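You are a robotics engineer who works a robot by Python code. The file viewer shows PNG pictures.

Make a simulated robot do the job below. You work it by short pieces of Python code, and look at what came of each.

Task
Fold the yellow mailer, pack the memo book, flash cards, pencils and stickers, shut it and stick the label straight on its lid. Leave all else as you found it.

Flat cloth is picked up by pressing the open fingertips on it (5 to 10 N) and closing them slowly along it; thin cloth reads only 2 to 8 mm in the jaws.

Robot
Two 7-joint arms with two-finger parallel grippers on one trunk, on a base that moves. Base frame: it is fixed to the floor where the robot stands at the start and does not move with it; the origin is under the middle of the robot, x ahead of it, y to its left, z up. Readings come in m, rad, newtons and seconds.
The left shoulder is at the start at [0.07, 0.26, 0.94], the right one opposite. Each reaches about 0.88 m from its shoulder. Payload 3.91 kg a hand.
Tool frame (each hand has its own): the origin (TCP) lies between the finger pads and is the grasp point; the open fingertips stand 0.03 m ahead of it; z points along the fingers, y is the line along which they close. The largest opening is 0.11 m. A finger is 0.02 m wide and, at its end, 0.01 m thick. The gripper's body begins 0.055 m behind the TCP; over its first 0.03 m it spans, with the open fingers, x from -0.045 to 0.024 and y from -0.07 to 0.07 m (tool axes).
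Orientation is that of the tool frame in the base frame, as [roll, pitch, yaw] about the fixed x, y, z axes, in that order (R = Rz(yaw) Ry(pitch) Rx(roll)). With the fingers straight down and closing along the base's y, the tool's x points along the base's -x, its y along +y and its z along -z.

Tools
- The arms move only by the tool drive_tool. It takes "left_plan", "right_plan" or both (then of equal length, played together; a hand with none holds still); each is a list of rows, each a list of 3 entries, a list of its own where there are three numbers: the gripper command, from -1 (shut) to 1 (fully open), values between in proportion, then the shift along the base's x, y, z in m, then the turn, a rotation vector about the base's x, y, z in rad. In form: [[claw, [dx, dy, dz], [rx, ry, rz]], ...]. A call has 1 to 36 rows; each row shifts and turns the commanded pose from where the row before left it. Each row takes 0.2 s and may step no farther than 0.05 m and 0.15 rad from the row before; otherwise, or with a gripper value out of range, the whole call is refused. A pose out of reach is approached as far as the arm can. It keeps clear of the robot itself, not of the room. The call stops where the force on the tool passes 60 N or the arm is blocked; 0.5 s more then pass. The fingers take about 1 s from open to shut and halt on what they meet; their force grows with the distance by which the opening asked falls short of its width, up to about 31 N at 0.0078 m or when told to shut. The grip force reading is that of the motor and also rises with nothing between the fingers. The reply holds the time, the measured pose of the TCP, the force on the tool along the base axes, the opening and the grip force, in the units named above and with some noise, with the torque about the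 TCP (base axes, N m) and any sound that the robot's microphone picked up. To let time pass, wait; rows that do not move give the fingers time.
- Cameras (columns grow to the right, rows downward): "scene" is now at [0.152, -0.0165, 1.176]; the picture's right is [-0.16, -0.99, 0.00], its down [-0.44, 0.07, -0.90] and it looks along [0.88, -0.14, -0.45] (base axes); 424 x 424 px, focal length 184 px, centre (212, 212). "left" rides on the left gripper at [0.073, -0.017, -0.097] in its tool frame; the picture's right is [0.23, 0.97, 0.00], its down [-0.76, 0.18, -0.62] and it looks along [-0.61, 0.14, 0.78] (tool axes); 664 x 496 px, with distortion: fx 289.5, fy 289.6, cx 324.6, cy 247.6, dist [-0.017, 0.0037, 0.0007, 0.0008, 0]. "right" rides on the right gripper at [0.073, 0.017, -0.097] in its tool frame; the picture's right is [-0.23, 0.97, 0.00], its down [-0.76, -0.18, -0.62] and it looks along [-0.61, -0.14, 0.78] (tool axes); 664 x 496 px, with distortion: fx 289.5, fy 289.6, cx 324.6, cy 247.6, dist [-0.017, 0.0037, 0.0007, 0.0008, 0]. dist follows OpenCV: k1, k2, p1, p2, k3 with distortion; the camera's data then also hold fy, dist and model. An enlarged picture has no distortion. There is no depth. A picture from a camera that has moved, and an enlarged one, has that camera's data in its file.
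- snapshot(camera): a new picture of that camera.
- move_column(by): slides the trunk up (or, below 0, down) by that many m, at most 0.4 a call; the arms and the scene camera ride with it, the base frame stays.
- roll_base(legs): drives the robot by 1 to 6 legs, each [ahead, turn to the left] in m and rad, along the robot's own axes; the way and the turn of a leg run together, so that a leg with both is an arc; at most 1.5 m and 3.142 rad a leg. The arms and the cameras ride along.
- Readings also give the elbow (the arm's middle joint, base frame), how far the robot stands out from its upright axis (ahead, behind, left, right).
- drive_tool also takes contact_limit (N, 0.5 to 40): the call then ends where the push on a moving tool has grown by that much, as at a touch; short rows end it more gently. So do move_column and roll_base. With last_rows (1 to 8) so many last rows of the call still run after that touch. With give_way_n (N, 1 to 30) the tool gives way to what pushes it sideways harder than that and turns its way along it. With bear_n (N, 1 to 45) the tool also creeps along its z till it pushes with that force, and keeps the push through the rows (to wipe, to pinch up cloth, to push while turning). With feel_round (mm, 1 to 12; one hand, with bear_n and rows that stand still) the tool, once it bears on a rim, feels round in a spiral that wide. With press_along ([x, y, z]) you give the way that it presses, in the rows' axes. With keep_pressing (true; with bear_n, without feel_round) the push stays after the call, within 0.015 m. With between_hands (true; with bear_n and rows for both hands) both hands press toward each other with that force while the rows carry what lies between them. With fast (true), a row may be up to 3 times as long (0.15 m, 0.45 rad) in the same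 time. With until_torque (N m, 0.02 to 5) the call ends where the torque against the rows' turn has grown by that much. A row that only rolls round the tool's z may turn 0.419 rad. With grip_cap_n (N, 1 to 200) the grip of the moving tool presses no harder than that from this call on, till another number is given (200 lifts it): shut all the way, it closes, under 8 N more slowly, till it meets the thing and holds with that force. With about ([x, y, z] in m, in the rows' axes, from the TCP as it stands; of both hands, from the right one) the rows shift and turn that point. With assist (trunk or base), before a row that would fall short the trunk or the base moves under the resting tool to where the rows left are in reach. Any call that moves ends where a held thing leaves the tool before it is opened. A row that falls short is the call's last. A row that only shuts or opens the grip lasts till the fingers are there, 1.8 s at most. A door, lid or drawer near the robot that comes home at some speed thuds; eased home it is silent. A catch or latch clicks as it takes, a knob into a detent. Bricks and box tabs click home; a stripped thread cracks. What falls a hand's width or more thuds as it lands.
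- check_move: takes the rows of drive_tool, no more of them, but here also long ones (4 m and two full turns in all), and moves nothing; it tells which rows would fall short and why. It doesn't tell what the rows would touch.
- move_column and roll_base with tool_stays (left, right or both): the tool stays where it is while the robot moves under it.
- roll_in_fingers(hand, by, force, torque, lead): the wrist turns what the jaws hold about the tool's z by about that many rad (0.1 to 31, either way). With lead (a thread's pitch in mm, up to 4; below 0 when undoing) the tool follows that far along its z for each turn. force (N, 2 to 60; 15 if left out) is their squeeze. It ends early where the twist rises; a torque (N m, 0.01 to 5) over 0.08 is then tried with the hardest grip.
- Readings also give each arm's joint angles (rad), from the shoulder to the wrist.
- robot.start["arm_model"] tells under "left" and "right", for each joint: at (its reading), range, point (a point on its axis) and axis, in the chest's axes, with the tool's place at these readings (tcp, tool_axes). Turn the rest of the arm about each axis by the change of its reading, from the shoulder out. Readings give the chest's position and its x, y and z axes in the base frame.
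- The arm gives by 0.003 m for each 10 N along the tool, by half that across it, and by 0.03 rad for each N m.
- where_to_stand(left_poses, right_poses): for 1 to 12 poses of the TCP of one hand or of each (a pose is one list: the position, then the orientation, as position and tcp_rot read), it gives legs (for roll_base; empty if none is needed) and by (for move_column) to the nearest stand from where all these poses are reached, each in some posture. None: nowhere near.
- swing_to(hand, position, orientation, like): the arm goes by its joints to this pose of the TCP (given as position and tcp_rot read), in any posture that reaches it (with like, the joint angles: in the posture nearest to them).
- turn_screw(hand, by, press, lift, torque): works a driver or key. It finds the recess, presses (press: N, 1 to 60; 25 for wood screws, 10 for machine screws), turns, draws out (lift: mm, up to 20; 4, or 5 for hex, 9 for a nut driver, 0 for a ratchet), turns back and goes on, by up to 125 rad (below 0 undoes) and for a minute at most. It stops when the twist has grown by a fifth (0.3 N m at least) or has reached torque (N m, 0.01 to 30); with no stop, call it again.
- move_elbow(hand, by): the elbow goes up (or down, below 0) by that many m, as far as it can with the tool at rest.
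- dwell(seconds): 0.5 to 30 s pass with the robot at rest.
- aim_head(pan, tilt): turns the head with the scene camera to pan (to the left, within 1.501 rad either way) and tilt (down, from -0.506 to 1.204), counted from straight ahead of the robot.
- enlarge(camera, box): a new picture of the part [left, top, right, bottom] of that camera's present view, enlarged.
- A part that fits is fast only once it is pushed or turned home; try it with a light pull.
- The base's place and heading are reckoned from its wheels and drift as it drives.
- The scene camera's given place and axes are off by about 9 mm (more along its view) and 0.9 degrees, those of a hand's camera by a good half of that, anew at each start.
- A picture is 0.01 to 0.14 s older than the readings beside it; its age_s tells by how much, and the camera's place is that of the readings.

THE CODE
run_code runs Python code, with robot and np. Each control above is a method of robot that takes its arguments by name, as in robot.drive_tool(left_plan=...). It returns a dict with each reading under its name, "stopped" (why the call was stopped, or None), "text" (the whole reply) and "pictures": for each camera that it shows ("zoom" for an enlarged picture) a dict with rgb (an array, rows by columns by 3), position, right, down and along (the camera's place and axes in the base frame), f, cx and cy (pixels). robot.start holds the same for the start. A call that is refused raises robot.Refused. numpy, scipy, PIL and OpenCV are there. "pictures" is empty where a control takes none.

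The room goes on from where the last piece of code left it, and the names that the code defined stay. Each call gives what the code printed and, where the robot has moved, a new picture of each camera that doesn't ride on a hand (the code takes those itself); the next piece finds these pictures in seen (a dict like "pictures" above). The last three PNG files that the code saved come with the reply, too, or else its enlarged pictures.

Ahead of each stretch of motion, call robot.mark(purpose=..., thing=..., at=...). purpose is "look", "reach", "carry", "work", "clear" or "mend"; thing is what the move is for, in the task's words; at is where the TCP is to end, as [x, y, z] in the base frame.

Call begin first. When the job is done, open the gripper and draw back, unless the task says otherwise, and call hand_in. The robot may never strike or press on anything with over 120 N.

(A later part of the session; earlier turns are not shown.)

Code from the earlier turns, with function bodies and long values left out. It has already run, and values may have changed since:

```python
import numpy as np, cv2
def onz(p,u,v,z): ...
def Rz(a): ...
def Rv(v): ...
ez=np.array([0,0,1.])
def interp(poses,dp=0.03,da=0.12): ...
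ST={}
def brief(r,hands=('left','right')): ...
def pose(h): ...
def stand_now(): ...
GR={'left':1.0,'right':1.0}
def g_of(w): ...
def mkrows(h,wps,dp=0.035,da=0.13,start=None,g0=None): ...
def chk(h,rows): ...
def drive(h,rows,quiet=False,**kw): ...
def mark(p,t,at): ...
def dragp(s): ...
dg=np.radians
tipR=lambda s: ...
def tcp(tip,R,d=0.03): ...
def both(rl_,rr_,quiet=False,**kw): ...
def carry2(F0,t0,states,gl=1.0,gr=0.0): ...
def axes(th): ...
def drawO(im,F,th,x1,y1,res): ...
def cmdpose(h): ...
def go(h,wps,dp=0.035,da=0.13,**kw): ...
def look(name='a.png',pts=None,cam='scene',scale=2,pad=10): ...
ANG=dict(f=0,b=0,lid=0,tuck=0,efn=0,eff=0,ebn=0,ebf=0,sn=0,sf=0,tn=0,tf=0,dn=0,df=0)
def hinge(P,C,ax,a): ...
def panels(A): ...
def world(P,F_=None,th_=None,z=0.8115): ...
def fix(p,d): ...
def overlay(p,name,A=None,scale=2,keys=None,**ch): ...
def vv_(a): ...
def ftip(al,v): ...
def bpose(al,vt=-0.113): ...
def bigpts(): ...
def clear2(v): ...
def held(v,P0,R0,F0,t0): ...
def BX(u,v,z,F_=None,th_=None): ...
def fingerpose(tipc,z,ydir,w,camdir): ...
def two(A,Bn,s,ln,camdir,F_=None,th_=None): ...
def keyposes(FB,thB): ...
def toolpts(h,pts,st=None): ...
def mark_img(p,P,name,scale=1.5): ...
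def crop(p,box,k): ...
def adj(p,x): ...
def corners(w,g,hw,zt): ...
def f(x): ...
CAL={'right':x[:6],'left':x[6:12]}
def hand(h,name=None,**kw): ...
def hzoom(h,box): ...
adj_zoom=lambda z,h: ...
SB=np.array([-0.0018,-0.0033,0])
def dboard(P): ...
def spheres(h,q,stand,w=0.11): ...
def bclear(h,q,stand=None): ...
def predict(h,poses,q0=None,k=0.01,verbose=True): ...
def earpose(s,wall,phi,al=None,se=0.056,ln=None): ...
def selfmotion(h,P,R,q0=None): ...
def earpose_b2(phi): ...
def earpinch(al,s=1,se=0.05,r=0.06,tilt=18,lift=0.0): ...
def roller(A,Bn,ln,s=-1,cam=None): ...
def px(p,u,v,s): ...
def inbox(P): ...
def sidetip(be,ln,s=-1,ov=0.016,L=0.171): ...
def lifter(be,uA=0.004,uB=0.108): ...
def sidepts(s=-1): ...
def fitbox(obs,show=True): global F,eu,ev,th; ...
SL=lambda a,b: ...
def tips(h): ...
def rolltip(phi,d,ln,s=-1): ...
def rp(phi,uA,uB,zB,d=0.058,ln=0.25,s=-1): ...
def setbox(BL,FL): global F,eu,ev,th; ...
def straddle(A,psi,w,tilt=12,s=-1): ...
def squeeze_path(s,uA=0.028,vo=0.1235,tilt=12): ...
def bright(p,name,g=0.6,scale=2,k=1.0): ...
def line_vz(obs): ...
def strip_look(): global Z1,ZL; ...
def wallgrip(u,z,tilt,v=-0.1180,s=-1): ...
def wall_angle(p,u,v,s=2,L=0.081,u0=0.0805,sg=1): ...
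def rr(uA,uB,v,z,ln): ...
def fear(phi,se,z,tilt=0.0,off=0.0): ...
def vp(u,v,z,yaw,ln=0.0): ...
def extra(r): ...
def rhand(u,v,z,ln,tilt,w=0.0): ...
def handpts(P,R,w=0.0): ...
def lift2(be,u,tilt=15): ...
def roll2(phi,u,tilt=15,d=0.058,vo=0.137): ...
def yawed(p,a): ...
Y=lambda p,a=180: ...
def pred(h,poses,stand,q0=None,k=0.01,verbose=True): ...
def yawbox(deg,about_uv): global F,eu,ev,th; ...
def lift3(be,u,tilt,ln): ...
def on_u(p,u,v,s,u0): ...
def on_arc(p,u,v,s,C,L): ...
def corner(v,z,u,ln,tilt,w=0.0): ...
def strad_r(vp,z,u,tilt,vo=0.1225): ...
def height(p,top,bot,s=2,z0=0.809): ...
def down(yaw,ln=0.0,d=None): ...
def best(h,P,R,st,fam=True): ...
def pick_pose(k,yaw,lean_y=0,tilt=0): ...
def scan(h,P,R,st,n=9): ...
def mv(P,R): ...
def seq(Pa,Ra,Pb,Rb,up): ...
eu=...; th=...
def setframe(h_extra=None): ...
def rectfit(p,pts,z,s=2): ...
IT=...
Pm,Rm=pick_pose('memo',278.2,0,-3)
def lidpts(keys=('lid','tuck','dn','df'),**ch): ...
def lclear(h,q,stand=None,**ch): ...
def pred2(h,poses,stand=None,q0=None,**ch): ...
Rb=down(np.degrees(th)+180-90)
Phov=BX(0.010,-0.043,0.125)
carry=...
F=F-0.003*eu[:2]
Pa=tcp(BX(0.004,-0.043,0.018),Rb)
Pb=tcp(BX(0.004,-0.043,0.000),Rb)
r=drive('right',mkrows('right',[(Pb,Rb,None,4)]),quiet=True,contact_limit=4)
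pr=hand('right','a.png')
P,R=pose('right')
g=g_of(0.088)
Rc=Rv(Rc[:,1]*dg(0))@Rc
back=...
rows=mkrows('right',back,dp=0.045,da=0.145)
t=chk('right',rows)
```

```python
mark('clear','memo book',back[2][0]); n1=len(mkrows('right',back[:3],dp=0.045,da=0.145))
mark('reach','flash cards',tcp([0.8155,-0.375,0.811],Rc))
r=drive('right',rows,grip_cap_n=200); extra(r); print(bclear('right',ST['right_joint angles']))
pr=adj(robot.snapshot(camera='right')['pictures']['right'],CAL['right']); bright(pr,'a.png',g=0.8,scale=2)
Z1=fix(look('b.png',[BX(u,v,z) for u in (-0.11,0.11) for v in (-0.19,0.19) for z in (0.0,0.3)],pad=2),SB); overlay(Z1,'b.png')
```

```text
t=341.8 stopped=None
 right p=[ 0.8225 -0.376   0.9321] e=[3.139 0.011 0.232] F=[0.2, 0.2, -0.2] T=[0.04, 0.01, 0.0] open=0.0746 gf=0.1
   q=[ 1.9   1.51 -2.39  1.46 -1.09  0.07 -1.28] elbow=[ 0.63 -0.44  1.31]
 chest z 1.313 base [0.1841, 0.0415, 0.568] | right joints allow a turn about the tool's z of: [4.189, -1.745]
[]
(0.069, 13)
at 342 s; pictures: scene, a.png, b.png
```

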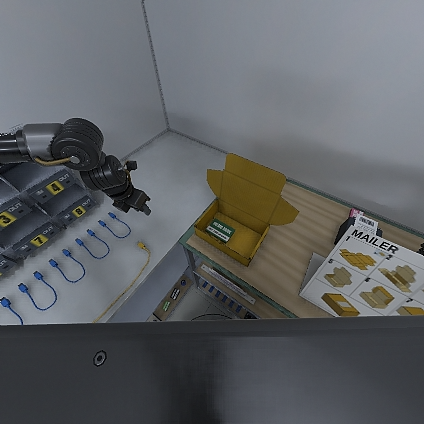

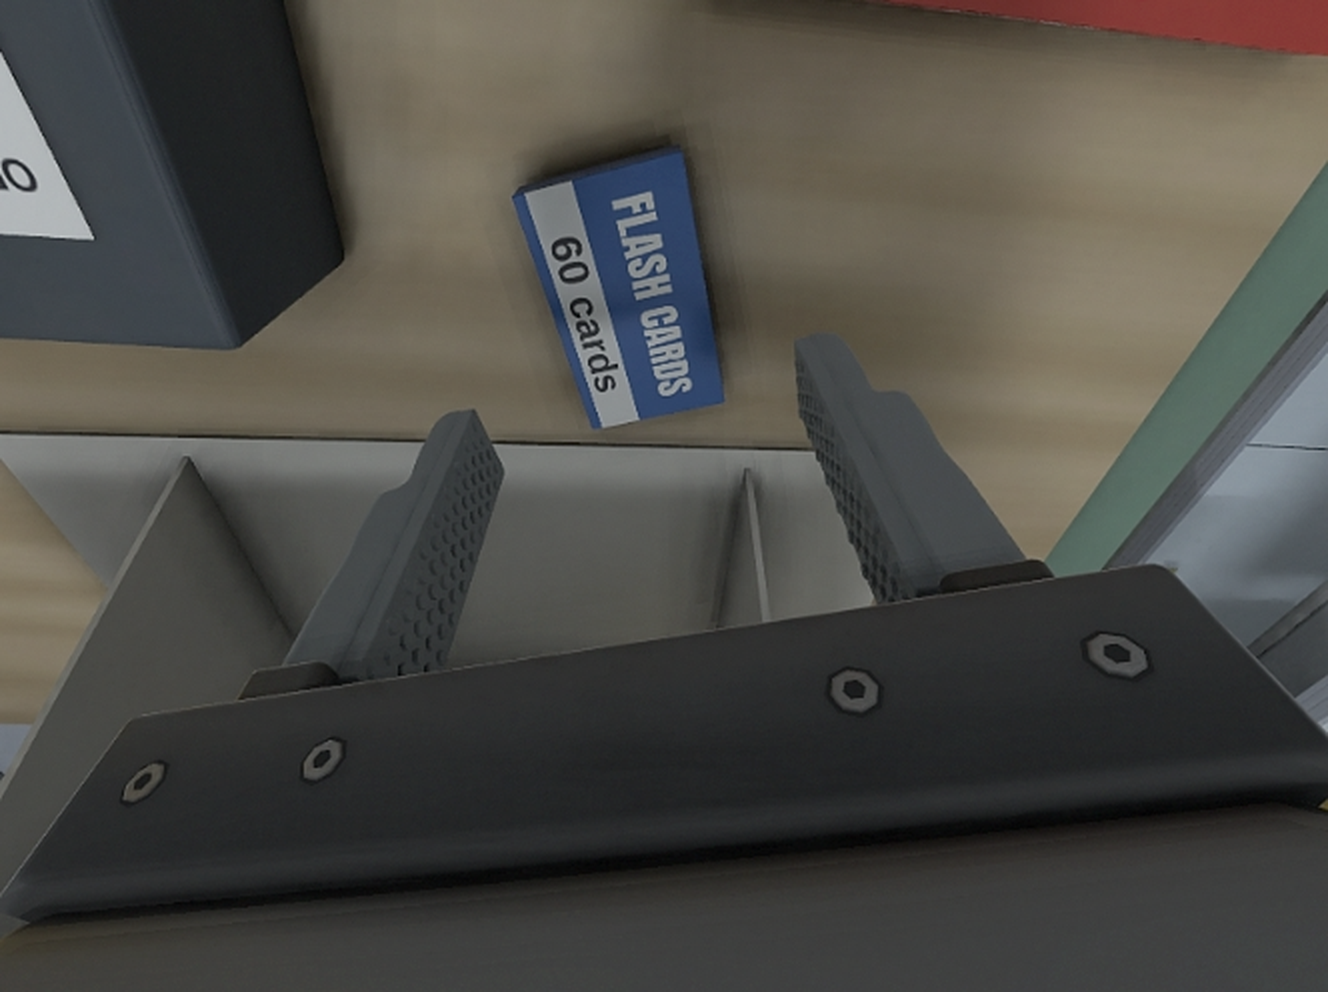

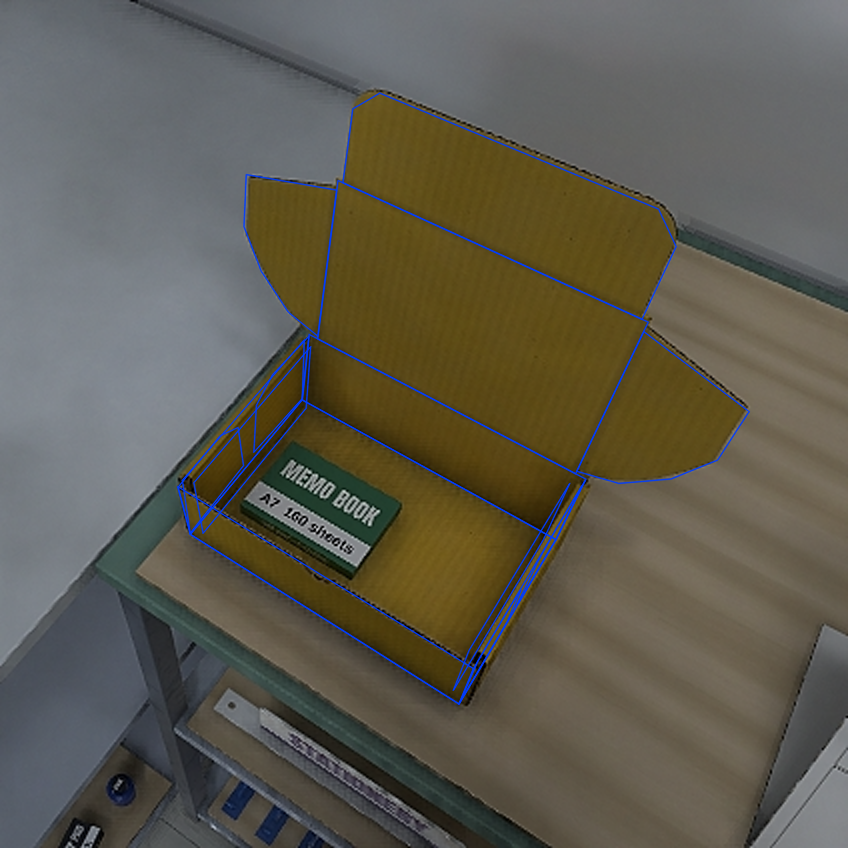

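```python
Q=rectfit(pr,[(512,197),(594,429),(724,402),(682,150)],0.822); c=Q.mean(0); e1=(Q[0]-Q[1]+Q[3]-Q[2]); yawc=np.degrees(np.arctan2(e1[1],e1[0])); print(c,yawc)
assert np.linalg.norm(c-[0.8155,-0.375])<0.008 and abs(yawc-13)<3
Rc=down(yawc); Pc=tcp([c[0],c[1],0.8115],Rc)
mark('reach','flash cards',Pc)
r=drive('right',mkrows('right',[(Pc+[0,0,0.014],Rc,g_of(0.072))],dp=0.03),quiet=True)
r=drive('right',mkrows('right',[(Pc,Rc,None,3)]),quiet=True,contact_limit=6); brief(r,('right',)); print(bclear('right',ST['right_joint angles']))
r=drive('right',[[-1,[0,0,0],[0,0,0]]],quiet=True,grip_cap_n=16); brief(r,('right',))
assert abs(r['right_opening']-0.054)<0.004
P,R=pose('right'); Phov=BX(0.010,0.056,0.125)
carry=[(P+[0.008,0.0,0.09],Rc),(np.array([0.83,-0.27,1.0]),down(355)),(np.array([0.815,-0.08,1.06]),down(325)),(np.array([0.75,0.005,1.09]),down(300)),(np.array([0.65,0.06,1.08]),down(278)),(BX(0.018,0.06,0.19),Rb),(Phov,Rb)]
pred2('right',carry+[(tcp(BX(0.005,0.056,0.004),Rb),Rb)])
rows=mkrows('right',carry,dp=0.045,da=0.145); t=chk('right',rows)
if 'short' not in t:
    mark('carry','flash cards',tcp(BX(0.005,0.056,0.004),Rb)); r=drive('right',rows); extra(r)
    pr=hand('right','a.png')
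```

```text
centre [ 0.8174 -0.3727] sides 0.0901 0.0546 dirs -166.7 -76.5
[ 0.8174 -0.3727] 13.26887224639824
t=344.3 stopped=None
 right p=[ 0.8171 -0.3735  0.8424] e=[-3.139  0.006  0.23 ] F=[-0.3, 0.1, -0.1] T=[0.02, -0.01, -0.02] open=0.0718 gf=0.0
   q=[ 1.36  1.39 -2.19  1.35 -0.75  0.13 -1.22] elbow=[ 0.65 -0.41  1.27]
 chest z 1.311 base [0.1841, 0.0415, 0.568] | right joints allow a turn about the tool's z of: [4.189, -1.745]
(0.052, 12)
t=345.4 stopped=None
 right p=[ 0.8176 -0.3747  0.842 ] e=[-3.137  0.006  0.23 ] F=[0.7, -0.3, 0.6] T=[-0.02, -0.02, -0.02] open=0.0542 gf=15.0
   q=[ 1.35  1.39 -2.19  1.34 -0.75  0.14 -1.22] elbow=[ 0.65 -0.41  1.27]
 chest z 1.311 base [0.1841, 0.0415, 0.568] | right joints allow a turn about the tool's z of: [4.189, -1.745]
1 [ 1.58  1.54 -2.02  1.45 -1.13  0.05 -1.3 ] elbow [ 0.62 -0.44  1.3 ] board (0.067, 13) lid (0.347, 19)
2 [ 1.7   1.44 -1.89  1.69 -1.38 -0.01 -0.67] elbow [ 0.65 -0.41  1.31] board (0.083, 22) lid (0.258, 19)
3 [ 1.84  1.05 -1.91  1.87 -1.43  0.09  0.41] elbow [ 0.73 -0.3   1.36] board (0.083, 21) lid (0.15, 22)
4 [ 1.91  0.85 -1.91  2.07 -1.4   0.16  1.24] elbow [ 0.75 -0.23  1.39] board (0.092, 21) lid (0.089, 19)
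5 [ 1.9   0.62 -1.9   2.32 -1.29  0.11  2.1 ] elbow [ 0.75 -0.14  1.41] board (0.115, 23) lid (0.067, 19)
6 [ 1.72  0.3  -1.97  1.99 -1.19 -0.01  2.29] elbow [ 0.74 -0.02  1.35] board (0.182, 23) lid (0.049, 19)
7 [ 1.6   0.27 -2.04  1.87 -1.12 -0.11  2.19] elbow [ 0.74 -0.01  1.31] board (0.149, 11) lid (0.034, 19)
8 [ 1.42  0.24 -2.11  1.67 -1.01 -0.2   2.03] elbow [ 0.73 -0.    1.24] board (0.086, 11) lid (0.02, 19)
least: board (0.051, 12) lid (0.02, 19) err 0.000
check right 24 : every row is in reach
t=350.7 stopped=None
 right p=[0.6404 0.1744 0.9353] e=[-3.141 -0.003 -1.626] F=[-0.2, -0.3, -0.8] T=[0.0, 0.0, -0.02] open=0.0541 gf=14.7
   q=[ 1.59  0.27 -2.05  1.86 -1.11 -0.1   2.18] elbow=[ 0.74 -0.01  1.31]
 chest z 1.315 base [0.1841, 0.0415, 0.568] | right joints allow a turn about the tool's z of: [0.873, -5.236]
[]
at 351 s; pictures: scene, a.png
```

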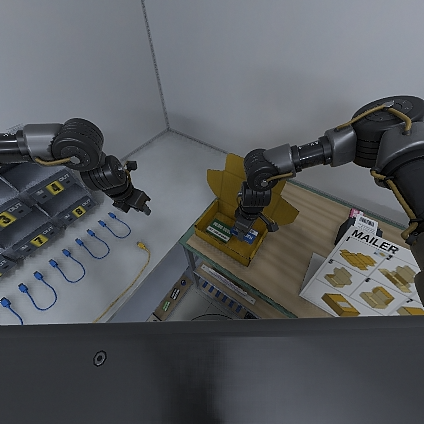

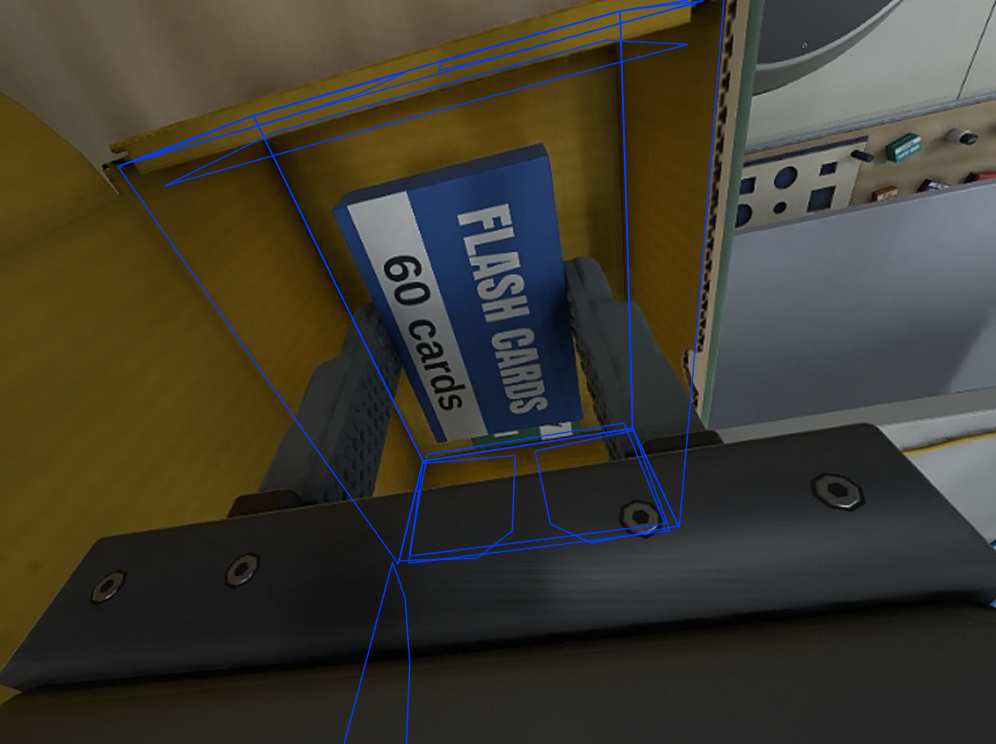

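```python
import inspect
print(GR, ANG)
print(pose('right'))
print(tips('right'))
```

```text
{'left': -0.4181818181818182, 'right': -1.0} {'f': 86, 'b': 85, 'lid': -1, 'tuck': 0, 'efn': 90, 'eff': 90, 'ebn': 90, 'ebf': 90, 'sn': 90, 'sf': 90, 'tn': 180, 'tf': 180, 'dn': 0, 'df': 0}
(array([0.6404, 0.1744, 0.9353]), array([[-0.0552, -0.9985,  0.0004],
       [-0.9985,  0.0552, -0.003 ],
       [ 0.003 , -0.0006, -1.    ]]))
[array([-0.0237,  0.0565,  0.0943]), array([0.0394, 0.0567, 0.0943])]
at 351 s; pictures: none, as the robot has not moved
```

```python
p=hand('right','a.png')
print(IT)
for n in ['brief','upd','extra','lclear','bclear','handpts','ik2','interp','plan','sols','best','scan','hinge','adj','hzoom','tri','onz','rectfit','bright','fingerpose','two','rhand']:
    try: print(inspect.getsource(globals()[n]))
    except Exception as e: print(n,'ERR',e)
```

```text
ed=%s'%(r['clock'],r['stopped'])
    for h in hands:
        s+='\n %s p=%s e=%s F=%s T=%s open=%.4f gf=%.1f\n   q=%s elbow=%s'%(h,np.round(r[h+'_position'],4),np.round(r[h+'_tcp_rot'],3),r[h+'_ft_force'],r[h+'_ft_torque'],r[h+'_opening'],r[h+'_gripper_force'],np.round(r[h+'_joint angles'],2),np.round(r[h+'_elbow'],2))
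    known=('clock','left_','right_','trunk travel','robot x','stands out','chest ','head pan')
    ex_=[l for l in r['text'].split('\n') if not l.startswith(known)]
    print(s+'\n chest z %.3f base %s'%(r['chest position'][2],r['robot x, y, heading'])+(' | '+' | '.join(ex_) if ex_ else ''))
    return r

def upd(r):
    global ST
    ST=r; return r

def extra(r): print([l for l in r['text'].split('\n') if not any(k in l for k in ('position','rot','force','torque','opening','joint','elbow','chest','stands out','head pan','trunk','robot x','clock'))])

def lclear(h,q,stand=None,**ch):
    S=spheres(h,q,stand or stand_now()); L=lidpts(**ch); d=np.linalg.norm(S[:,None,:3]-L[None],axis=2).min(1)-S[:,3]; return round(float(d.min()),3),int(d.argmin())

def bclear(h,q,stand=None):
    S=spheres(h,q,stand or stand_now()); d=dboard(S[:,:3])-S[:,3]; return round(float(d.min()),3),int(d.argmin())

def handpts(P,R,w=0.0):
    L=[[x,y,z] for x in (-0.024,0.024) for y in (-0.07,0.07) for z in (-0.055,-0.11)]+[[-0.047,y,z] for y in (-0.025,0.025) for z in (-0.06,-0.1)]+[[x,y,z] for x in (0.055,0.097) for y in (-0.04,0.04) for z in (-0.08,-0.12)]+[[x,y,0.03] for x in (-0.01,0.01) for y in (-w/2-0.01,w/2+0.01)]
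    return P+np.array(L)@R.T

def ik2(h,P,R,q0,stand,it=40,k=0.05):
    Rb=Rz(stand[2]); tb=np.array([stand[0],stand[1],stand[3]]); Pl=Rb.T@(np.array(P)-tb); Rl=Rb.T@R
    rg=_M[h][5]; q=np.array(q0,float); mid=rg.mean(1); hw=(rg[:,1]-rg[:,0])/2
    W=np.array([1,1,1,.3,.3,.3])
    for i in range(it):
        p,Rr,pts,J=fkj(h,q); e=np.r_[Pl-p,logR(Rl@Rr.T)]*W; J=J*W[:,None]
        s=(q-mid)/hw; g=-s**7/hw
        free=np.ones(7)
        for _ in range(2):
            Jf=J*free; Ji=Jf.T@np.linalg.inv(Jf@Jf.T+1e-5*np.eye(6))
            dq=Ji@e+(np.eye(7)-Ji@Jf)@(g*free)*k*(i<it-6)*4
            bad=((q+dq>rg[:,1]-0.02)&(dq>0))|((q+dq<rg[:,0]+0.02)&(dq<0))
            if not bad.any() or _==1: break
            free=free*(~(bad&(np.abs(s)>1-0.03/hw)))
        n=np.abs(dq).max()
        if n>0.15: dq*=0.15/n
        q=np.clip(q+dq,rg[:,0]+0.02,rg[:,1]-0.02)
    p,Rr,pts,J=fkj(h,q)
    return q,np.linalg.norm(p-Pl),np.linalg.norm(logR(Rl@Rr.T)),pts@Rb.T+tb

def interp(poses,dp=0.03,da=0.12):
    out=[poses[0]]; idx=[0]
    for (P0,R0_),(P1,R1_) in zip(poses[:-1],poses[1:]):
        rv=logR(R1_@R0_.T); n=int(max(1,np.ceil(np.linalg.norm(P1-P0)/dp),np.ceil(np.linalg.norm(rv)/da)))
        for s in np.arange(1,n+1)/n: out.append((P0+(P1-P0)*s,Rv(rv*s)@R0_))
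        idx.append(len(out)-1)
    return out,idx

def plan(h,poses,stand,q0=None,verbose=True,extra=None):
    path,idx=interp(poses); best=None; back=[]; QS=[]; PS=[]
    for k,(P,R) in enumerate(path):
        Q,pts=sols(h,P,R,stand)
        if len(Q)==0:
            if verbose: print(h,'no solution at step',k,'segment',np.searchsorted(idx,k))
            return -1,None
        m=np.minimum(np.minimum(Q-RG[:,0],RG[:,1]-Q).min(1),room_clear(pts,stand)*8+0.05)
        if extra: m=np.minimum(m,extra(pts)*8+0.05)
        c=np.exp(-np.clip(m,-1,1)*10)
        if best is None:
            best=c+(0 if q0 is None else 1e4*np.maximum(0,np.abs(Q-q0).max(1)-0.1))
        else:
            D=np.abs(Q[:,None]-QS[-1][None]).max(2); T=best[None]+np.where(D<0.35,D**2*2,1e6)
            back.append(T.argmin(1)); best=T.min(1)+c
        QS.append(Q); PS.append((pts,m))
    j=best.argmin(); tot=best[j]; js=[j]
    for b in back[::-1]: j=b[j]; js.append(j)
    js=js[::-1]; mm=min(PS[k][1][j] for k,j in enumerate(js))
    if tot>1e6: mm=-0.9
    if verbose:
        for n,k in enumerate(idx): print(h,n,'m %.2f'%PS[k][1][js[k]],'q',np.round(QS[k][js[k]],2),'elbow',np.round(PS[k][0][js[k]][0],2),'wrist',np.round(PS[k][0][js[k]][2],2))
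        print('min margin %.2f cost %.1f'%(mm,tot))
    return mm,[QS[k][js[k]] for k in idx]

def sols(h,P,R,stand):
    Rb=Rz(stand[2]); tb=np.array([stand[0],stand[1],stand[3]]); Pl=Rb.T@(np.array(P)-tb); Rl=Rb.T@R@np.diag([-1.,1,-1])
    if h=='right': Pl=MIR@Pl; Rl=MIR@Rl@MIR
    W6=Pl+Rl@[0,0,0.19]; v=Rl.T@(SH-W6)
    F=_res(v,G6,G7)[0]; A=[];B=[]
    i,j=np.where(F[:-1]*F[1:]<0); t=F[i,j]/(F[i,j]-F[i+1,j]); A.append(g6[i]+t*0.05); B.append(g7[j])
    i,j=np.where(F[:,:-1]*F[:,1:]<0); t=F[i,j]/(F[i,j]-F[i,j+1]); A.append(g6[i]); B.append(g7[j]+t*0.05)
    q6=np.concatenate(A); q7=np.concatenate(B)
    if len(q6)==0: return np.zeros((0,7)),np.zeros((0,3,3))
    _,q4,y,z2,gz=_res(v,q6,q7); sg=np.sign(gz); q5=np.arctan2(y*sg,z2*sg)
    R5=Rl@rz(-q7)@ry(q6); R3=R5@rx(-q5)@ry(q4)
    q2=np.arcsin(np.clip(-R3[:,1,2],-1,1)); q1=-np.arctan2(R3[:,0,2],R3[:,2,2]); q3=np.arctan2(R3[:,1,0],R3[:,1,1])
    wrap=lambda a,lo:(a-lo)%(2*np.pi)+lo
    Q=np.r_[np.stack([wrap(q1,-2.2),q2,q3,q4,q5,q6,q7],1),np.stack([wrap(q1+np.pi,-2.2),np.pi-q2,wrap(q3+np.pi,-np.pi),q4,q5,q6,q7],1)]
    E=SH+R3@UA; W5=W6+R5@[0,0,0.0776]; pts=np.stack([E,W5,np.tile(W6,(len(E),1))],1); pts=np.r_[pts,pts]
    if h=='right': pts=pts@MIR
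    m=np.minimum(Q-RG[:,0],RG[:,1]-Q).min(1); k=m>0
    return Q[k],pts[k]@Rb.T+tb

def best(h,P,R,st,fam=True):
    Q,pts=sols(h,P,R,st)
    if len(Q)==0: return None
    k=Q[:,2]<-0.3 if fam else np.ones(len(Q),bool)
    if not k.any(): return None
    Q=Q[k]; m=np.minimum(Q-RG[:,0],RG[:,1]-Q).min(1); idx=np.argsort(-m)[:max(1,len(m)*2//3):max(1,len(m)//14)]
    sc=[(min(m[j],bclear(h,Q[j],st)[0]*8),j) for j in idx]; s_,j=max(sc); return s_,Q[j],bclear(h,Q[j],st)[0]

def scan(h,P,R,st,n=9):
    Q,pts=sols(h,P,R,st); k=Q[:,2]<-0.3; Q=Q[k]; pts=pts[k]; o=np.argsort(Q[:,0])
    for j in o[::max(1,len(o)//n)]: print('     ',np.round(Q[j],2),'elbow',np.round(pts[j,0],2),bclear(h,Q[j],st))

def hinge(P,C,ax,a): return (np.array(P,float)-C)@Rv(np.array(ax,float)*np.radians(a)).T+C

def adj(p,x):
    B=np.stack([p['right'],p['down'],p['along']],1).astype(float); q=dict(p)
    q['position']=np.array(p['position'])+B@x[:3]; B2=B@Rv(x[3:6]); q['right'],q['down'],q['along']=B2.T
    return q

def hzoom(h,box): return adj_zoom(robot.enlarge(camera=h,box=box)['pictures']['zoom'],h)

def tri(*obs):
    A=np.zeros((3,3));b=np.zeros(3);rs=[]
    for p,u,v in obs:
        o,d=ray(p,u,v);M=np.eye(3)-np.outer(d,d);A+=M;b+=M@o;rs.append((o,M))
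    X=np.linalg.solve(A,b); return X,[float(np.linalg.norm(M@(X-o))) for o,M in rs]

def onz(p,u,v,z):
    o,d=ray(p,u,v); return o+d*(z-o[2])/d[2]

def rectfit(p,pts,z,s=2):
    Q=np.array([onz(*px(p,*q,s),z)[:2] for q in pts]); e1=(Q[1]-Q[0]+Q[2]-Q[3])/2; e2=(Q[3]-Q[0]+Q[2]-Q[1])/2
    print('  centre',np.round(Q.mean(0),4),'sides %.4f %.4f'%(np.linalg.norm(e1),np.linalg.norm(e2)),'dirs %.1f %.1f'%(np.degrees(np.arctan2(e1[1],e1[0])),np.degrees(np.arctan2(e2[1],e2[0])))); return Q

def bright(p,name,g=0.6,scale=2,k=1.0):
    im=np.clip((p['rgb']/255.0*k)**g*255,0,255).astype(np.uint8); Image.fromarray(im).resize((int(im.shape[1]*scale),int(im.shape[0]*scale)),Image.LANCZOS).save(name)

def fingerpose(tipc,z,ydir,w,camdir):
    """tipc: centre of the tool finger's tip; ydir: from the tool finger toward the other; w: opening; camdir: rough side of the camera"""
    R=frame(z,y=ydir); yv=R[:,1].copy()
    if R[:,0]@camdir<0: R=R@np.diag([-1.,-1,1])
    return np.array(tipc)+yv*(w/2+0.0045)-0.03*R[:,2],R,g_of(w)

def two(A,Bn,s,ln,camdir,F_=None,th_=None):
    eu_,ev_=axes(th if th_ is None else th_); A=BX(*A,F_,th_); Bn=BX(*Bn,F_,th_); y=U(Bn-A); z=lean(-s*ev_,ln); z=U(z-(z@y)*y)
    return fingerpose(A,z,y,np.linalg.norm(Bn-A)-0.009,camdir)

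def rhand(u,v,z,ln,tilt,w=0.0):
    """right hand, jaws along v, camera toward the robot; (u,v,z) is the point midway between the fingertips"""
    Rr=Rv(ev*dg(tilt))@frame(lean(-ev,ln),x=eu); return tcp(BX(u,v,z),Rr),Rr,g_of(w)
at 351 s; pictures: a.png
```

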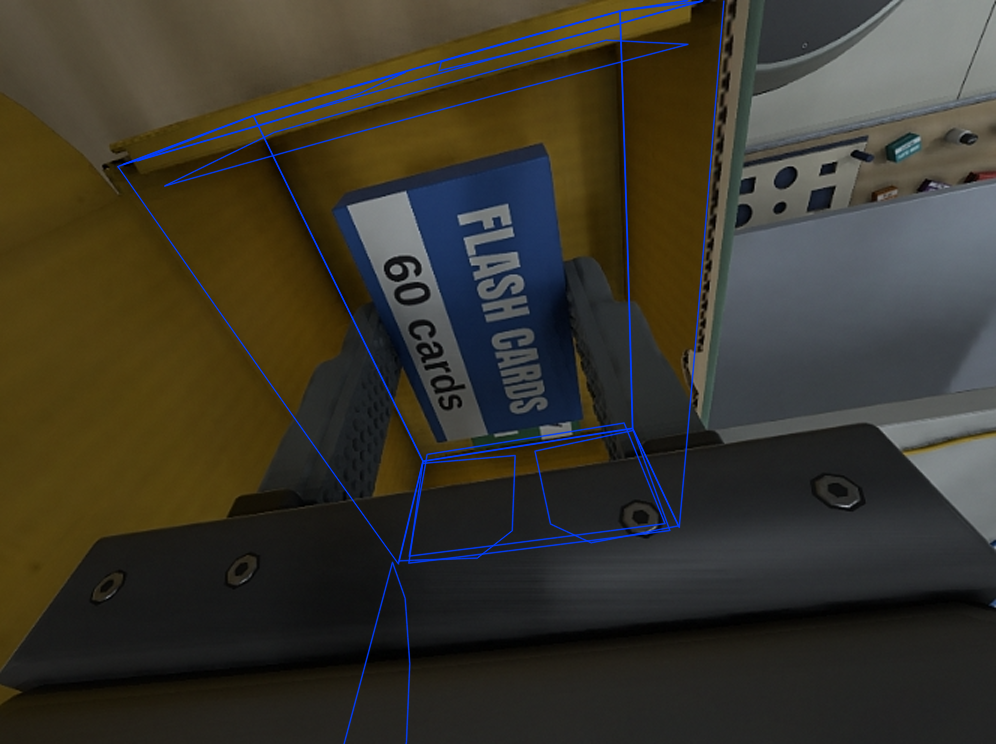

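```python
P,R=pose('right'); zt=(P+0.03*R[:,2])[2]
for dz in (0.009,0.011,0.013):
    print(dz,[np.round(inbox(onz(*px(p,*q,1.5),zt+dz)),4) for q in [(347,207),(548,160),(582,422),(437,440)]])
```

```text
0.009 [array([-0.0167,  0.0976,  0.1033]), array([0.0359, 0.097 , 0.1033]), array([0.0359, 0.0041, 0.1033]), array([-0.0198,  0.007 ,  0.1033])]
0.011 [array([-0.0159,  0.0981,  0.1053]), array([0.0357, 0.0975, 0.1053]), array([0.0357, 0.0062, 0.1053]), array([-0.019 ,  0.0091,  0.1053])]
0.013 [array([-0.0152,  0.0986,  0.1073]), array([0.0356, 0.098 , 0.1073]), array([0.0355, 0.0083, 0.1073]), array([-0.0182,  0.0112,  0.1073])]
at 351 s; pictures: none, as the robot has not moved
```

```python
Pe=tcp(BX(0.005,0.0605,0.004),Rb)
mark('carry','flash cards',Pe)
r=go('right',[(tcp(BX(0.005,0.0605,0.06),Rb),Rb,None),(tcp(BX(0.005,0.0605,0.018),Rb),Rb,None)],dp=0.03)
print(tips('right'))
r=go('right',[(tcp(BX(0.005,0.0605,0.0),Rb),Rb,None)],dp=0.004,contact_limit=4)
print(tips('right')); extra(r)
p=hand('right','a.png')
```

```text
t=352.1 stopped=None
 right p=[0.6401 0.1693 0.858 ] e=[ 3.135  0.    -1.633] F=[0.2, 0.3, -0.4] T=[0.0, -0.01, 0.0] open=0.0541 gf=14.4
   q=[ 1.43  0.26 -2.09  1.71 -1.03 -0.2   2.05] elbow=[ 0.73 -0.01  1.25]
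 chest z 1.315 base [0.1841, 0.0415, 0.568] | right joints allow a turn about the tool's z of: [1.047, -5.236]
[array([-0.0235,  0.0617,  0.0168]), array([0.0396, 0.0615, 0.0172])]
t=353.8 stopped=stopped in row 5 (right hand): the force on the tool changed by as much as was asked; the commanded pose now lies on the row's line, as far along as the tool got
 right p=[0.6437 0.1721 0.8446] e=[-3.14   0.005 -1.633] F=[0.5, -0.7, 1.3] T=[0.0, -0.03, -0.01] open=0.0541 gf=14.6
   q=[ 1.42  0.24 -2.12  1.67 -0.99 -0.2   2.03] elbow=[ 0.73 -0.    1.24]
 chest z 1.312 base [0.1841, 0.0415, 0.568] | right joints allow a turn about the tool's z of: [1.047, -5.236] | stopped in row 5 (right hand): the force on the tool changed by as much as was asked; the commanded pose now lies on the row's line, as far along as the tool got
[array([-0.0272,  0.0586,  0.0037]), array([0.0359, 0.0584, 0.0036])]
[]
at 354 s; pictures: scene, a.png
```

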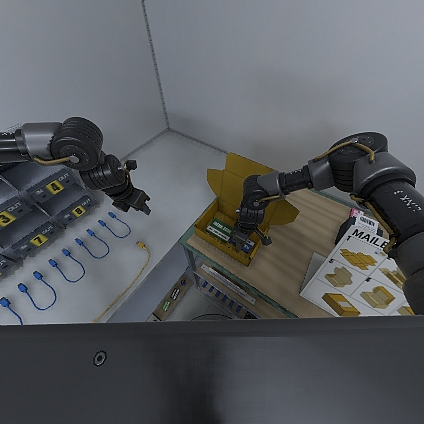

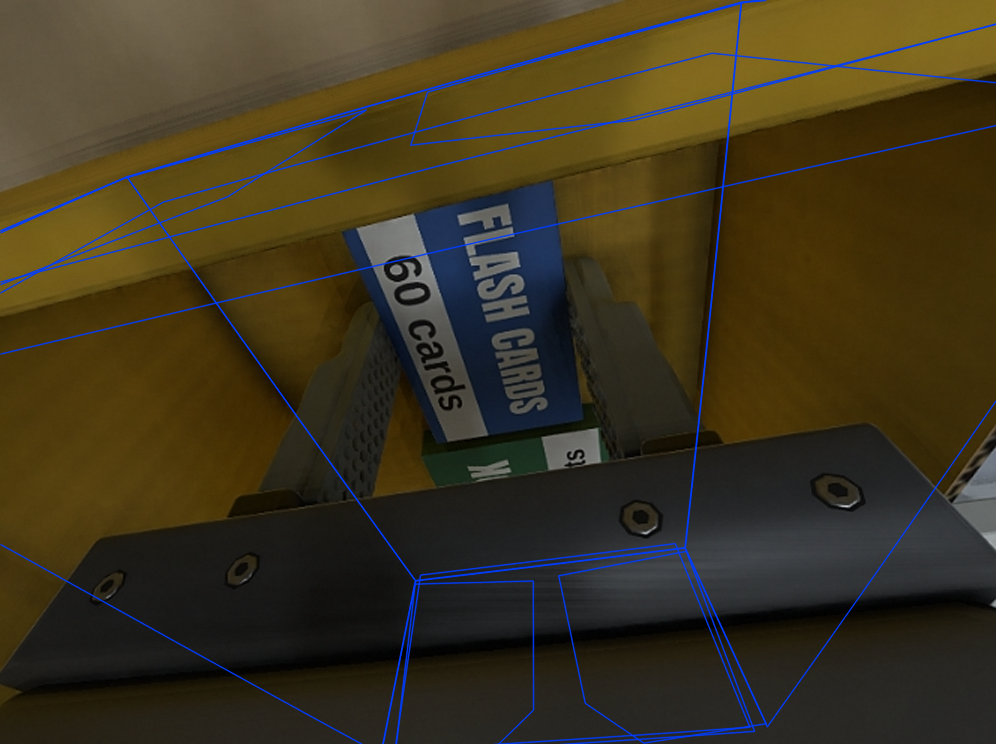

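```python
print(IT, stand_now())
st=stand_now()
for dz in (0,-0.03,-0.05):
    for ln in (0,8,12,16):
        R_=down(265.6,ln,[np.cos(dg(265.6)),np.sin(dg(265.6)),0])
        P_=tcp([0.9205,-0.486,0.8115],R_)
        s=(st[0],st[1],st[2],st[3]+dz)
        b=best('right',P_,R_,s)
        print(dz,ln,None if b is None else (round(b[0],2),np.round(b[1],2),b[2]))
```

```text
{'memo': ((0.8015, -0.4995, 0.842), 278.2), 'cards': ((0.8155, -0.374, 0.842), 13.2), 'pencils': ((0.9215, -0.4855, 0.842), 265.6), 'stick': ((1.025, -0.212, 0.842), 3)} (0.1862, 0.0391, 0.568, 1.3117)
0 0 None
0 8 (np.float64(0.05), array([ 1.03,  1.  , -2.52,  0.3 , -0.43,  0.87,  0.75]), 0.026)
0 12 (np.float64(0.04), array([ 1.07,  0.99, -2.52,  0.36, -0.54,  0.77,  0.7 ]), 0.03)
0 16 (np.float64(0.11), array([ 1.05,  0.94, -2.45,  0.29, -0.67,  0.71,  0.6 ]), 0.017)
-0.03 0 (np.float64(0.08), array([ 1.09,  1.08, -2.49,  0.33, -0.4 ,  0.98,  0.7 ]), 0.018)
-0.03 8 (np.float64(0.16), array([ 1.16,  1.05, -2.41,  0.39, -0.69,  0.76,  0.5 ]), 0.02)
-0.03 12 (0.17, array([ 1.18,  1.04, -2.38,  0.42, -0.78,  0.65,  0.46]), 0.021)
-0.03 16 (np.float64(0.18), array([ 1.21,  1.03, -2.39,  0.47, -0.82,  0.55,  0.47]), 0.025)
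-0.05 0 (0.06, array([ 1.16,  1.09, -2.43,  0.33, -0.61,  0.95,  0.51]), 0.008)
-0.05 8 (0.14, array([ 1.24,  1.09, -2.37,  0.44, -0.81,  0.69,  0.4 ]), 0.017)
-0.05 12 (0.18, array([ 1.28,  1.08, -2.37,  0.5 , -0.86,  0.58,  0.4 ]), 0.022)
-0.05 16 (0.18, array([ 1.29,  1.07, -2.35,  0.53, -0.91,  0.47,  0.4 ]), 0.022)
at 354 s; pictures: none, as the robot has not moved
```

```python
dpen=np.array([np.cos(dg(265.6)),np.sin(dg(265.6)),0])
Rp=down(265.6,12,dpen)
tp=np.array([0.9205,-0.486,0.8115])-0.028*dpen
Pp=tcp(tp,Rp)
Rmid=down(266,12,dpen)
out=[(tcp(BX(0.008,0.058,0.125),Rb),Rb),(tcp(BX(0.018,0.056,0.19),Rb),Rb),
     (np.array([0.65,0.06,1.08]),down(266,6,dpen)),(np.array([0.75,0.005,1.09]),down(266,12,dpen)),(np.array([0.815,-0.08,1.06]),down(266,16,dpen)),
     (np.array([0.85,-0.27,1.0]),down(266,16,dpen)),(Pp+[-0.015,0.045,0.085],down(265.6,14,dpen)),(Pp+[0,0.006,0.04],Rp),(Pp,Rp)]
q=pred2('right',out)
rows=mkrows('right',[(P,R,None) for P,R in out],dp=0.045,da=0.145)
chk('right',rows)
```

```text
1 [ 1.65  0.3  -2.01  1.92 -1.16 -0.06  2.22] elbow [ 0.74 -0.01  1.33] board (0.167, 11) lid (0.035, 19)
2 [ 1.79  0.3  -1.95  2.02 -1.2   0.06  2.32] elbow [ 0.74 -0.02  1.38] board (0.192, 23) lid (0.052, 19)
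3 [ 1.97  0.53 -2.01  2.27 -1.25  0.19  2.31] elbow [ 0.74 -0.11  1.43] board (0.134, 23) lid (0.067, 19)
4 [ 2.04  0.64 -2.19  2.   -1.33  0.28  1.87] elbow [ 0.74 -0.16  1.44] board (0.117, 23) lid (0.072, 22)
5 [ 2.04  0.76 -2.37  1.81 -1.33  0.22  1.55] elbow [ 0.74 -0.2   1.42] board (0.075, 21) lid (0.128, 21)
6 [ 2.04  1.15 -2.52  1.63 -1.29  0.02  1.05] elbow [ 0.71 -0.34  1.37] board (0.077, 21) lid (0.268, 16)
7 [ 1.67  1.18 -2.46  1.02 -1.02  0.22  0.57] elbow [ 0.71 -0.34  1.3 ] board (0.135, 11) lid (0.361, 12)
8 [ 1.36  1.09 -2.4   0.66 -0.84  0.48  0.51] elbow [ 0.72 -0.32  1.25] board (0.085, 11) lid (0.339, 3)
9 [ 1.14  0.99 -2.38  0.45 -0.72  0.62  0.57] elbow [ 0.71 -0.29  1.2 ] board (0.038, 11) lid (0.29, 14)
least: board (0.038, 11) lid (0.02, 19) err 0.000
check right 26 : every row is in reach
at 354 s; pictures: scene
```

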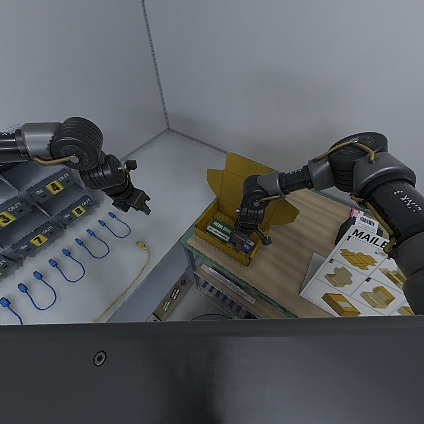

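```python
mark('clear','flash cards',out[1][0])
g=g_of(0.072)
r=drive('right',[[g,[0,0,0],[0,0,0]]],grip_cap_n=200,quiet=True)
r=go('right',[(out[0][0],Rb,g),(out[1][0],Rb,g)],dp=0.045,da=0.145,quiet=True)
print(r['stopped'])
pb=hand('right','b.png')
mark('reach','pencils',Pp)
r=go('right',[(P,R,g) for P,R in out[2:7]],dp=0.045,da=0.145)
p1=hand('right'); bright(p1,'a.png',g=0.8,scale=1.5)
```

```text
None
t=360.9 stopped=None
 right p=[ 0.9096 -0.4089  0.9275] e=[-3.141 -0.241 -1.646] F=[-0.1, 1.4, 0.7] T=[0.0, 0.0, -0.01] open=0.0722 gf=0.0
   q=[ 1.56  1.2  -2.22  0.96 -1.12  0.14  0.48] elbow=[ 0.7  -0.35  1.29]
 chest z 1.311 base [0.1841, 0.0415, 0.568] | right joints allow a turn about the tool's z of: [2.793, -3.491]
at 361 s; pictures: scene, b.png, a.png
```

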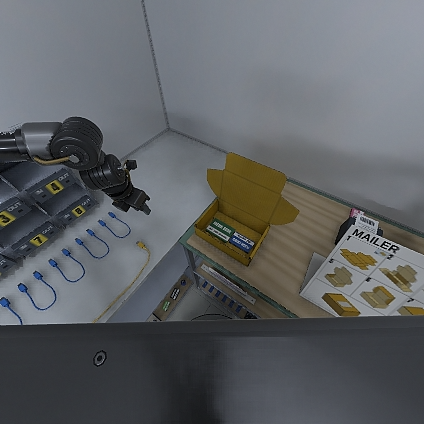

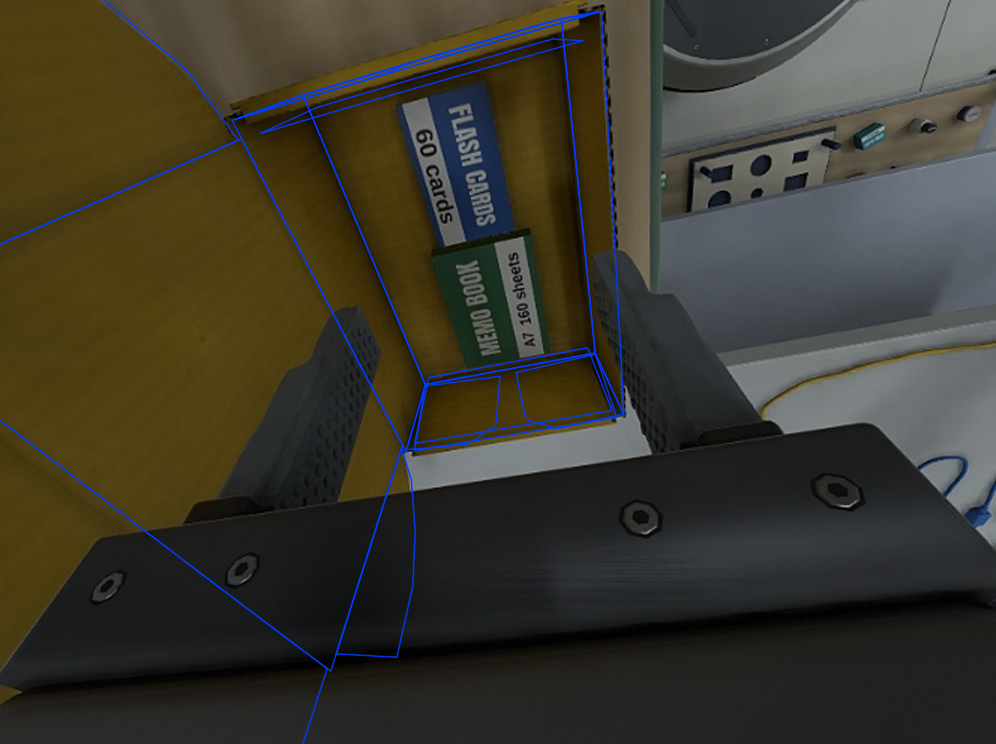

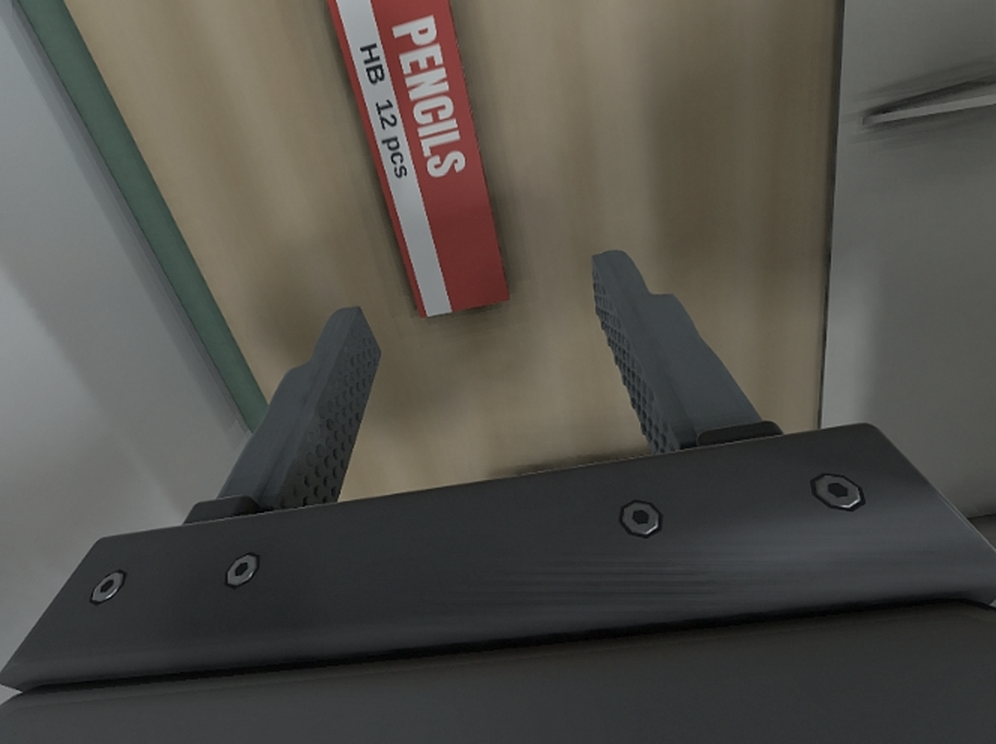

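```python
for z in (0.820,0.823):
    Q=[onz(*px(p1,*q,1.5),z) for q in [(421,317),(510,299),(450,0),(327,0)]]
    print(z,np.round(Q,4))
    print('near end mid',np.round((Q[0]+Q[1])/2,4),'w',np.linalg.norm(Q[0]-Q[1]),'dirs',np.degrees(np.arctan2(*(Q[2]-Q[1])[1::-1])),np.degrees(np.arctan2(*(Q[3]-Q[0])[1::-1])))
for z in (0.824,0.826):
  print([np.round(inbox(onz(*px(pb,*q,1.5),z)),4) for q in [(398,105),(487,87),(513,232),(440,247)]])
  print([np.round(inbox(onz(*px(pb,*q,1.5),z)),4) for q in [(432,255),(531,234),(549,354),(465,368)]])
```

```text
0.82 [[ 0.9509 -0.3989  0.82  ]
 [ 0.9042 -0.3952  0.82  ]
 [ 0.894  -0.5177  0.82  ]
 [ 0.9406 -0.5329  0.82  ]]
near end mid [ 0.9276 -0.3971  0.82  ] w 0.04688904207353614 dirs -94.74841946426311 -94.39417854540095
0.823 [[ 0.95   -0.3997  0.823 ]
 [ 0.904  -0.396   0.823 ]
 [ 0.8939 -0.5168  0.823 ]
 [ 0.9399 -0.5318  0.823 ]]
near end mid [ 0.927  -0.3978  0.823 ] w 0.04622946965876679 dirs -94.74841946426312 -94.39417854540092
[array([-0.0218,  0.101 ,  0.013 ]), array([0.0316, 0.0976, 0.013 ]), array([0.0298, 0.0096, 0.013 ]), array([-0.0233,  0.0109,  0.013 ])]
[array([-0.0307,  0.0064,  0.013 ]), array([0.0418, 0.0053, 0.013 ]), array([ 0.0392, -0.1018,  0.013 ]), array([-0.0344, -0.0998,  0.013 ])]
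[array([-0.0214,  0.1012,  0.015 ]), array([0.0317, 0.0978, 0.015 ]), array([0.0298, 0.0103, 0.015 ]), array([-0.0229,  0.0116,  0.015 ])]
[array([-0.0302,  0.0072,  0.015 ]), array([0.0418, 0.0061, 0.015 ]), array([ 0.0392, -0.1003,  0.015 ]), array([-0.0339, -0.0983,  0.015 ])]
at 361 s; pictures: none, as the robot has not moved
```

```python
tp=np.array([0.9222,-0.459,0.8122]); Pp=tcp(tp,Rp)
mark('reach','pencils',Pp)
r=go('right',[(Pp+[0,0.008,0.04],Rp,g),(Pp+[0,0,0.012],Rp,g),(Pp,Rp,g_of(0.064))],dp=0.03,da=0.1)
P,R=pose('right'); print('tip',P+0.03*R[:,2])
p2=hand('right'); bright(p2,'a.png',g=0.8,scale=1.5)
```

```text
t=362.3 stopped=None
 right p=[ 0.9241 -0.4501  0.841 ] e=[-3.142 -0.21  -1.648] F=[0.0, -0.5, -0.2] T=[-0.02, 0.03, 0.0] open=0.0644 gf=0.0
   q=[ 1.08  0.95 -2.26  0.32 -0.82  0.63  0.44] elbow=[ 0.71 -0.28  1.18]
 chest z 1.309 base [0.1841, 0.0415, 0.568] | right joints allow a turn about the tool's z of: [2.443, -3.665]
tip [ 0.9236 -0.4563  0.8117]
at 362 s; pictures: scene, a.png
```

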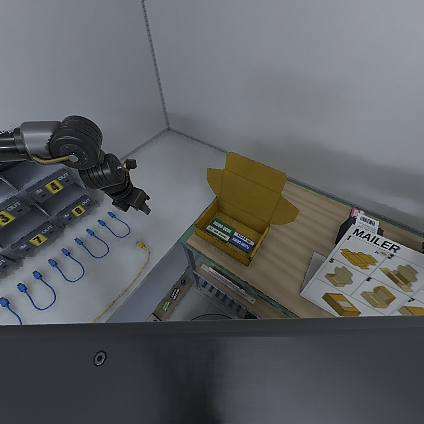

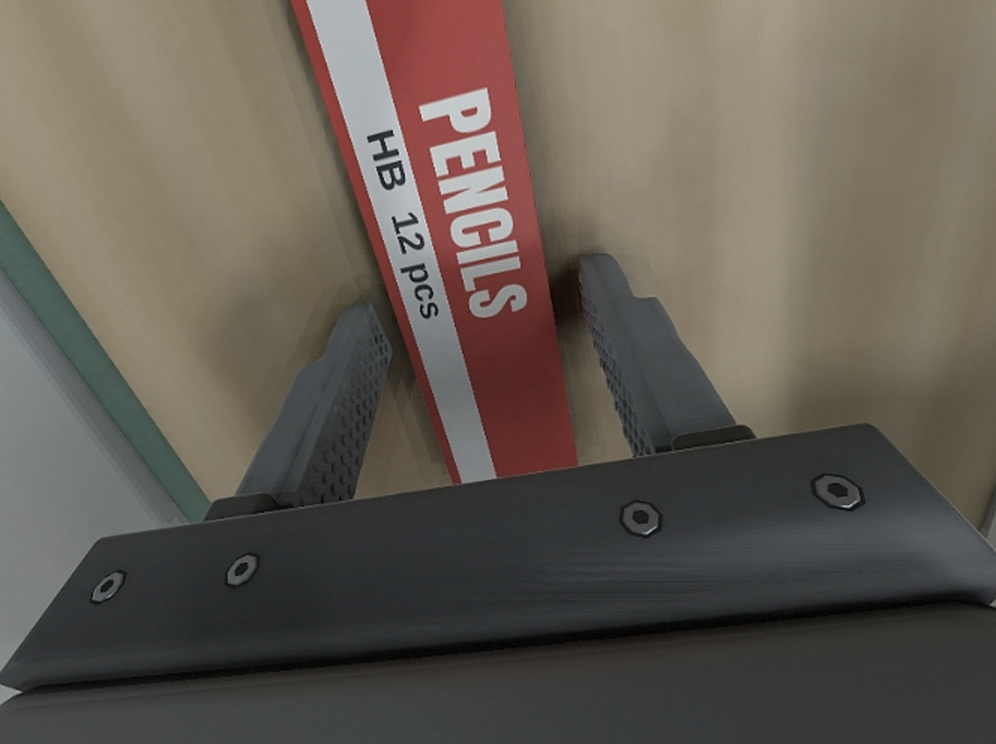

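```python
P,R=pose('right')
def boxpts(C,a,L,W,H,n=9):
    b=np.cross(ez,a); return np.array([C+a*s*L/2+b*t*W/2+ez*k*H/2 for s in np.linspace(-1,1,n) for t in (-1,0,1) for k in (-1,1)])
OBJ=(boxpts(np.array([0.9212,-0.487,0.815]),dpen,0.179,0.046,0.014)-P)@R
def objclear(poses,OBJ):
    path,idx=interp([p[:2] for p in poses],dp=0.01,da=0.04); L=lidpts(); mb=(9,0); ml=(9,0)
    for i,(P_,R_) in enumerate(path):
        W=P_+OBJ@R_.T; mb=min(mb,(round(float(dboard(W).min()),3),int(np.searchsorted(idx,i)))); ml=min(ml,(round(float(np.linalg.norm(W[:,None]-L[None],axis=2).min()),3),int(np.searchsorted(idx,i))))
    print('object: board',mb,'lid',ml)
eu,ev=axes(th); print(eu,ev)
yb=np.degrees(np.arctan2(ev[1],ev[0]))%360; print(yb)
Rpb=down(yb,12,ev)
def D(yaw,ln): return down(yaw,ln,[np.cos(dg(yaw)),np.sin(dg(yaw)),0])
way=[(P+[0,0.006,0.04],Rp),(P+[-0.015,0.045,0.09],D(265.6,14)),(np.array([0.85,-0.27,1.01]),D(266,20)),(np.array([0.815,-0.09,1.085]),D(266,28)),(np.array([0.76,0.015,1.125]),D(266,30)),(np.array([0.66,0.07,1.11]),D(266,24)),
     (tcp(BX(0.02,-0.01,0.19),Rpb),Rpb),(tcp(BX(0.010,-0.03,0.125),Rpb),Rpb)]
q=pred2('right',way); objclear([(P,R)]+way,OBJ)
```

```text
[-0.9982  0.0594  0.    ] [-0.0594 -0.9982  0.    ]
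266.5964738467382
1 [ 1.23  1.07 -2.06  0.5  -1.03  0.37  0.27] elbow [ 0.72 -0.31  1.23] board (0.058, 11) lid (0.325, 3)
2 [ 1.44  1.24 -1.94  0.94 -1.23  0.02  0.4 ] elbow [ 0.7  -0.36  1.28] board (0.104, 11) lid (0.372, 2)
3 [ 1.97  1.14 -2.38  1.62 -1.43 -0.03  1.06] elbow [ 0.71 -0.33  1.36] board (0.078, 21) lid (0.261, 16)
4 [ 2.07  0.61 -2.46  1.76 -1.44  0.32  1.54] elbow [ 0.74 -0.15  1.44] board (0.089, 21) lid (0.135, 16)
5 [ 2.12  0.33 -2.41  1.78 -1.41  0.55  1.76] elbow [ 0.71 -0.05  1.48] board (0.163, 21) lid (0.064, 22)
6 [ 2.11  0.26 -2.22  2.05 -1.25  0.53  2.2 ] elbow [ 0.7  -0.03  1.48] board (0.189, 19) lid (0.058, 19)
7 [ 1.89 -0.06 -2.18  1.6  -1.12  0.44  2.21] elbow [0.67 0.09 1.41] board (0.265, 2) lid (0.053, 19)
8 [ 1.75 -0.13 -2.25  1.4  -1.08  0.4   2.13] elbow [0.66 0.12 1.35] board (0.247, 2) lid (0.037, 19)
least: board (0.018, 11) lid (0.037, 19) err 0.000
object: board (0.041, 6) lid (0.034, 6)
at 362 s; pictures: none, as the robot has not moved
```

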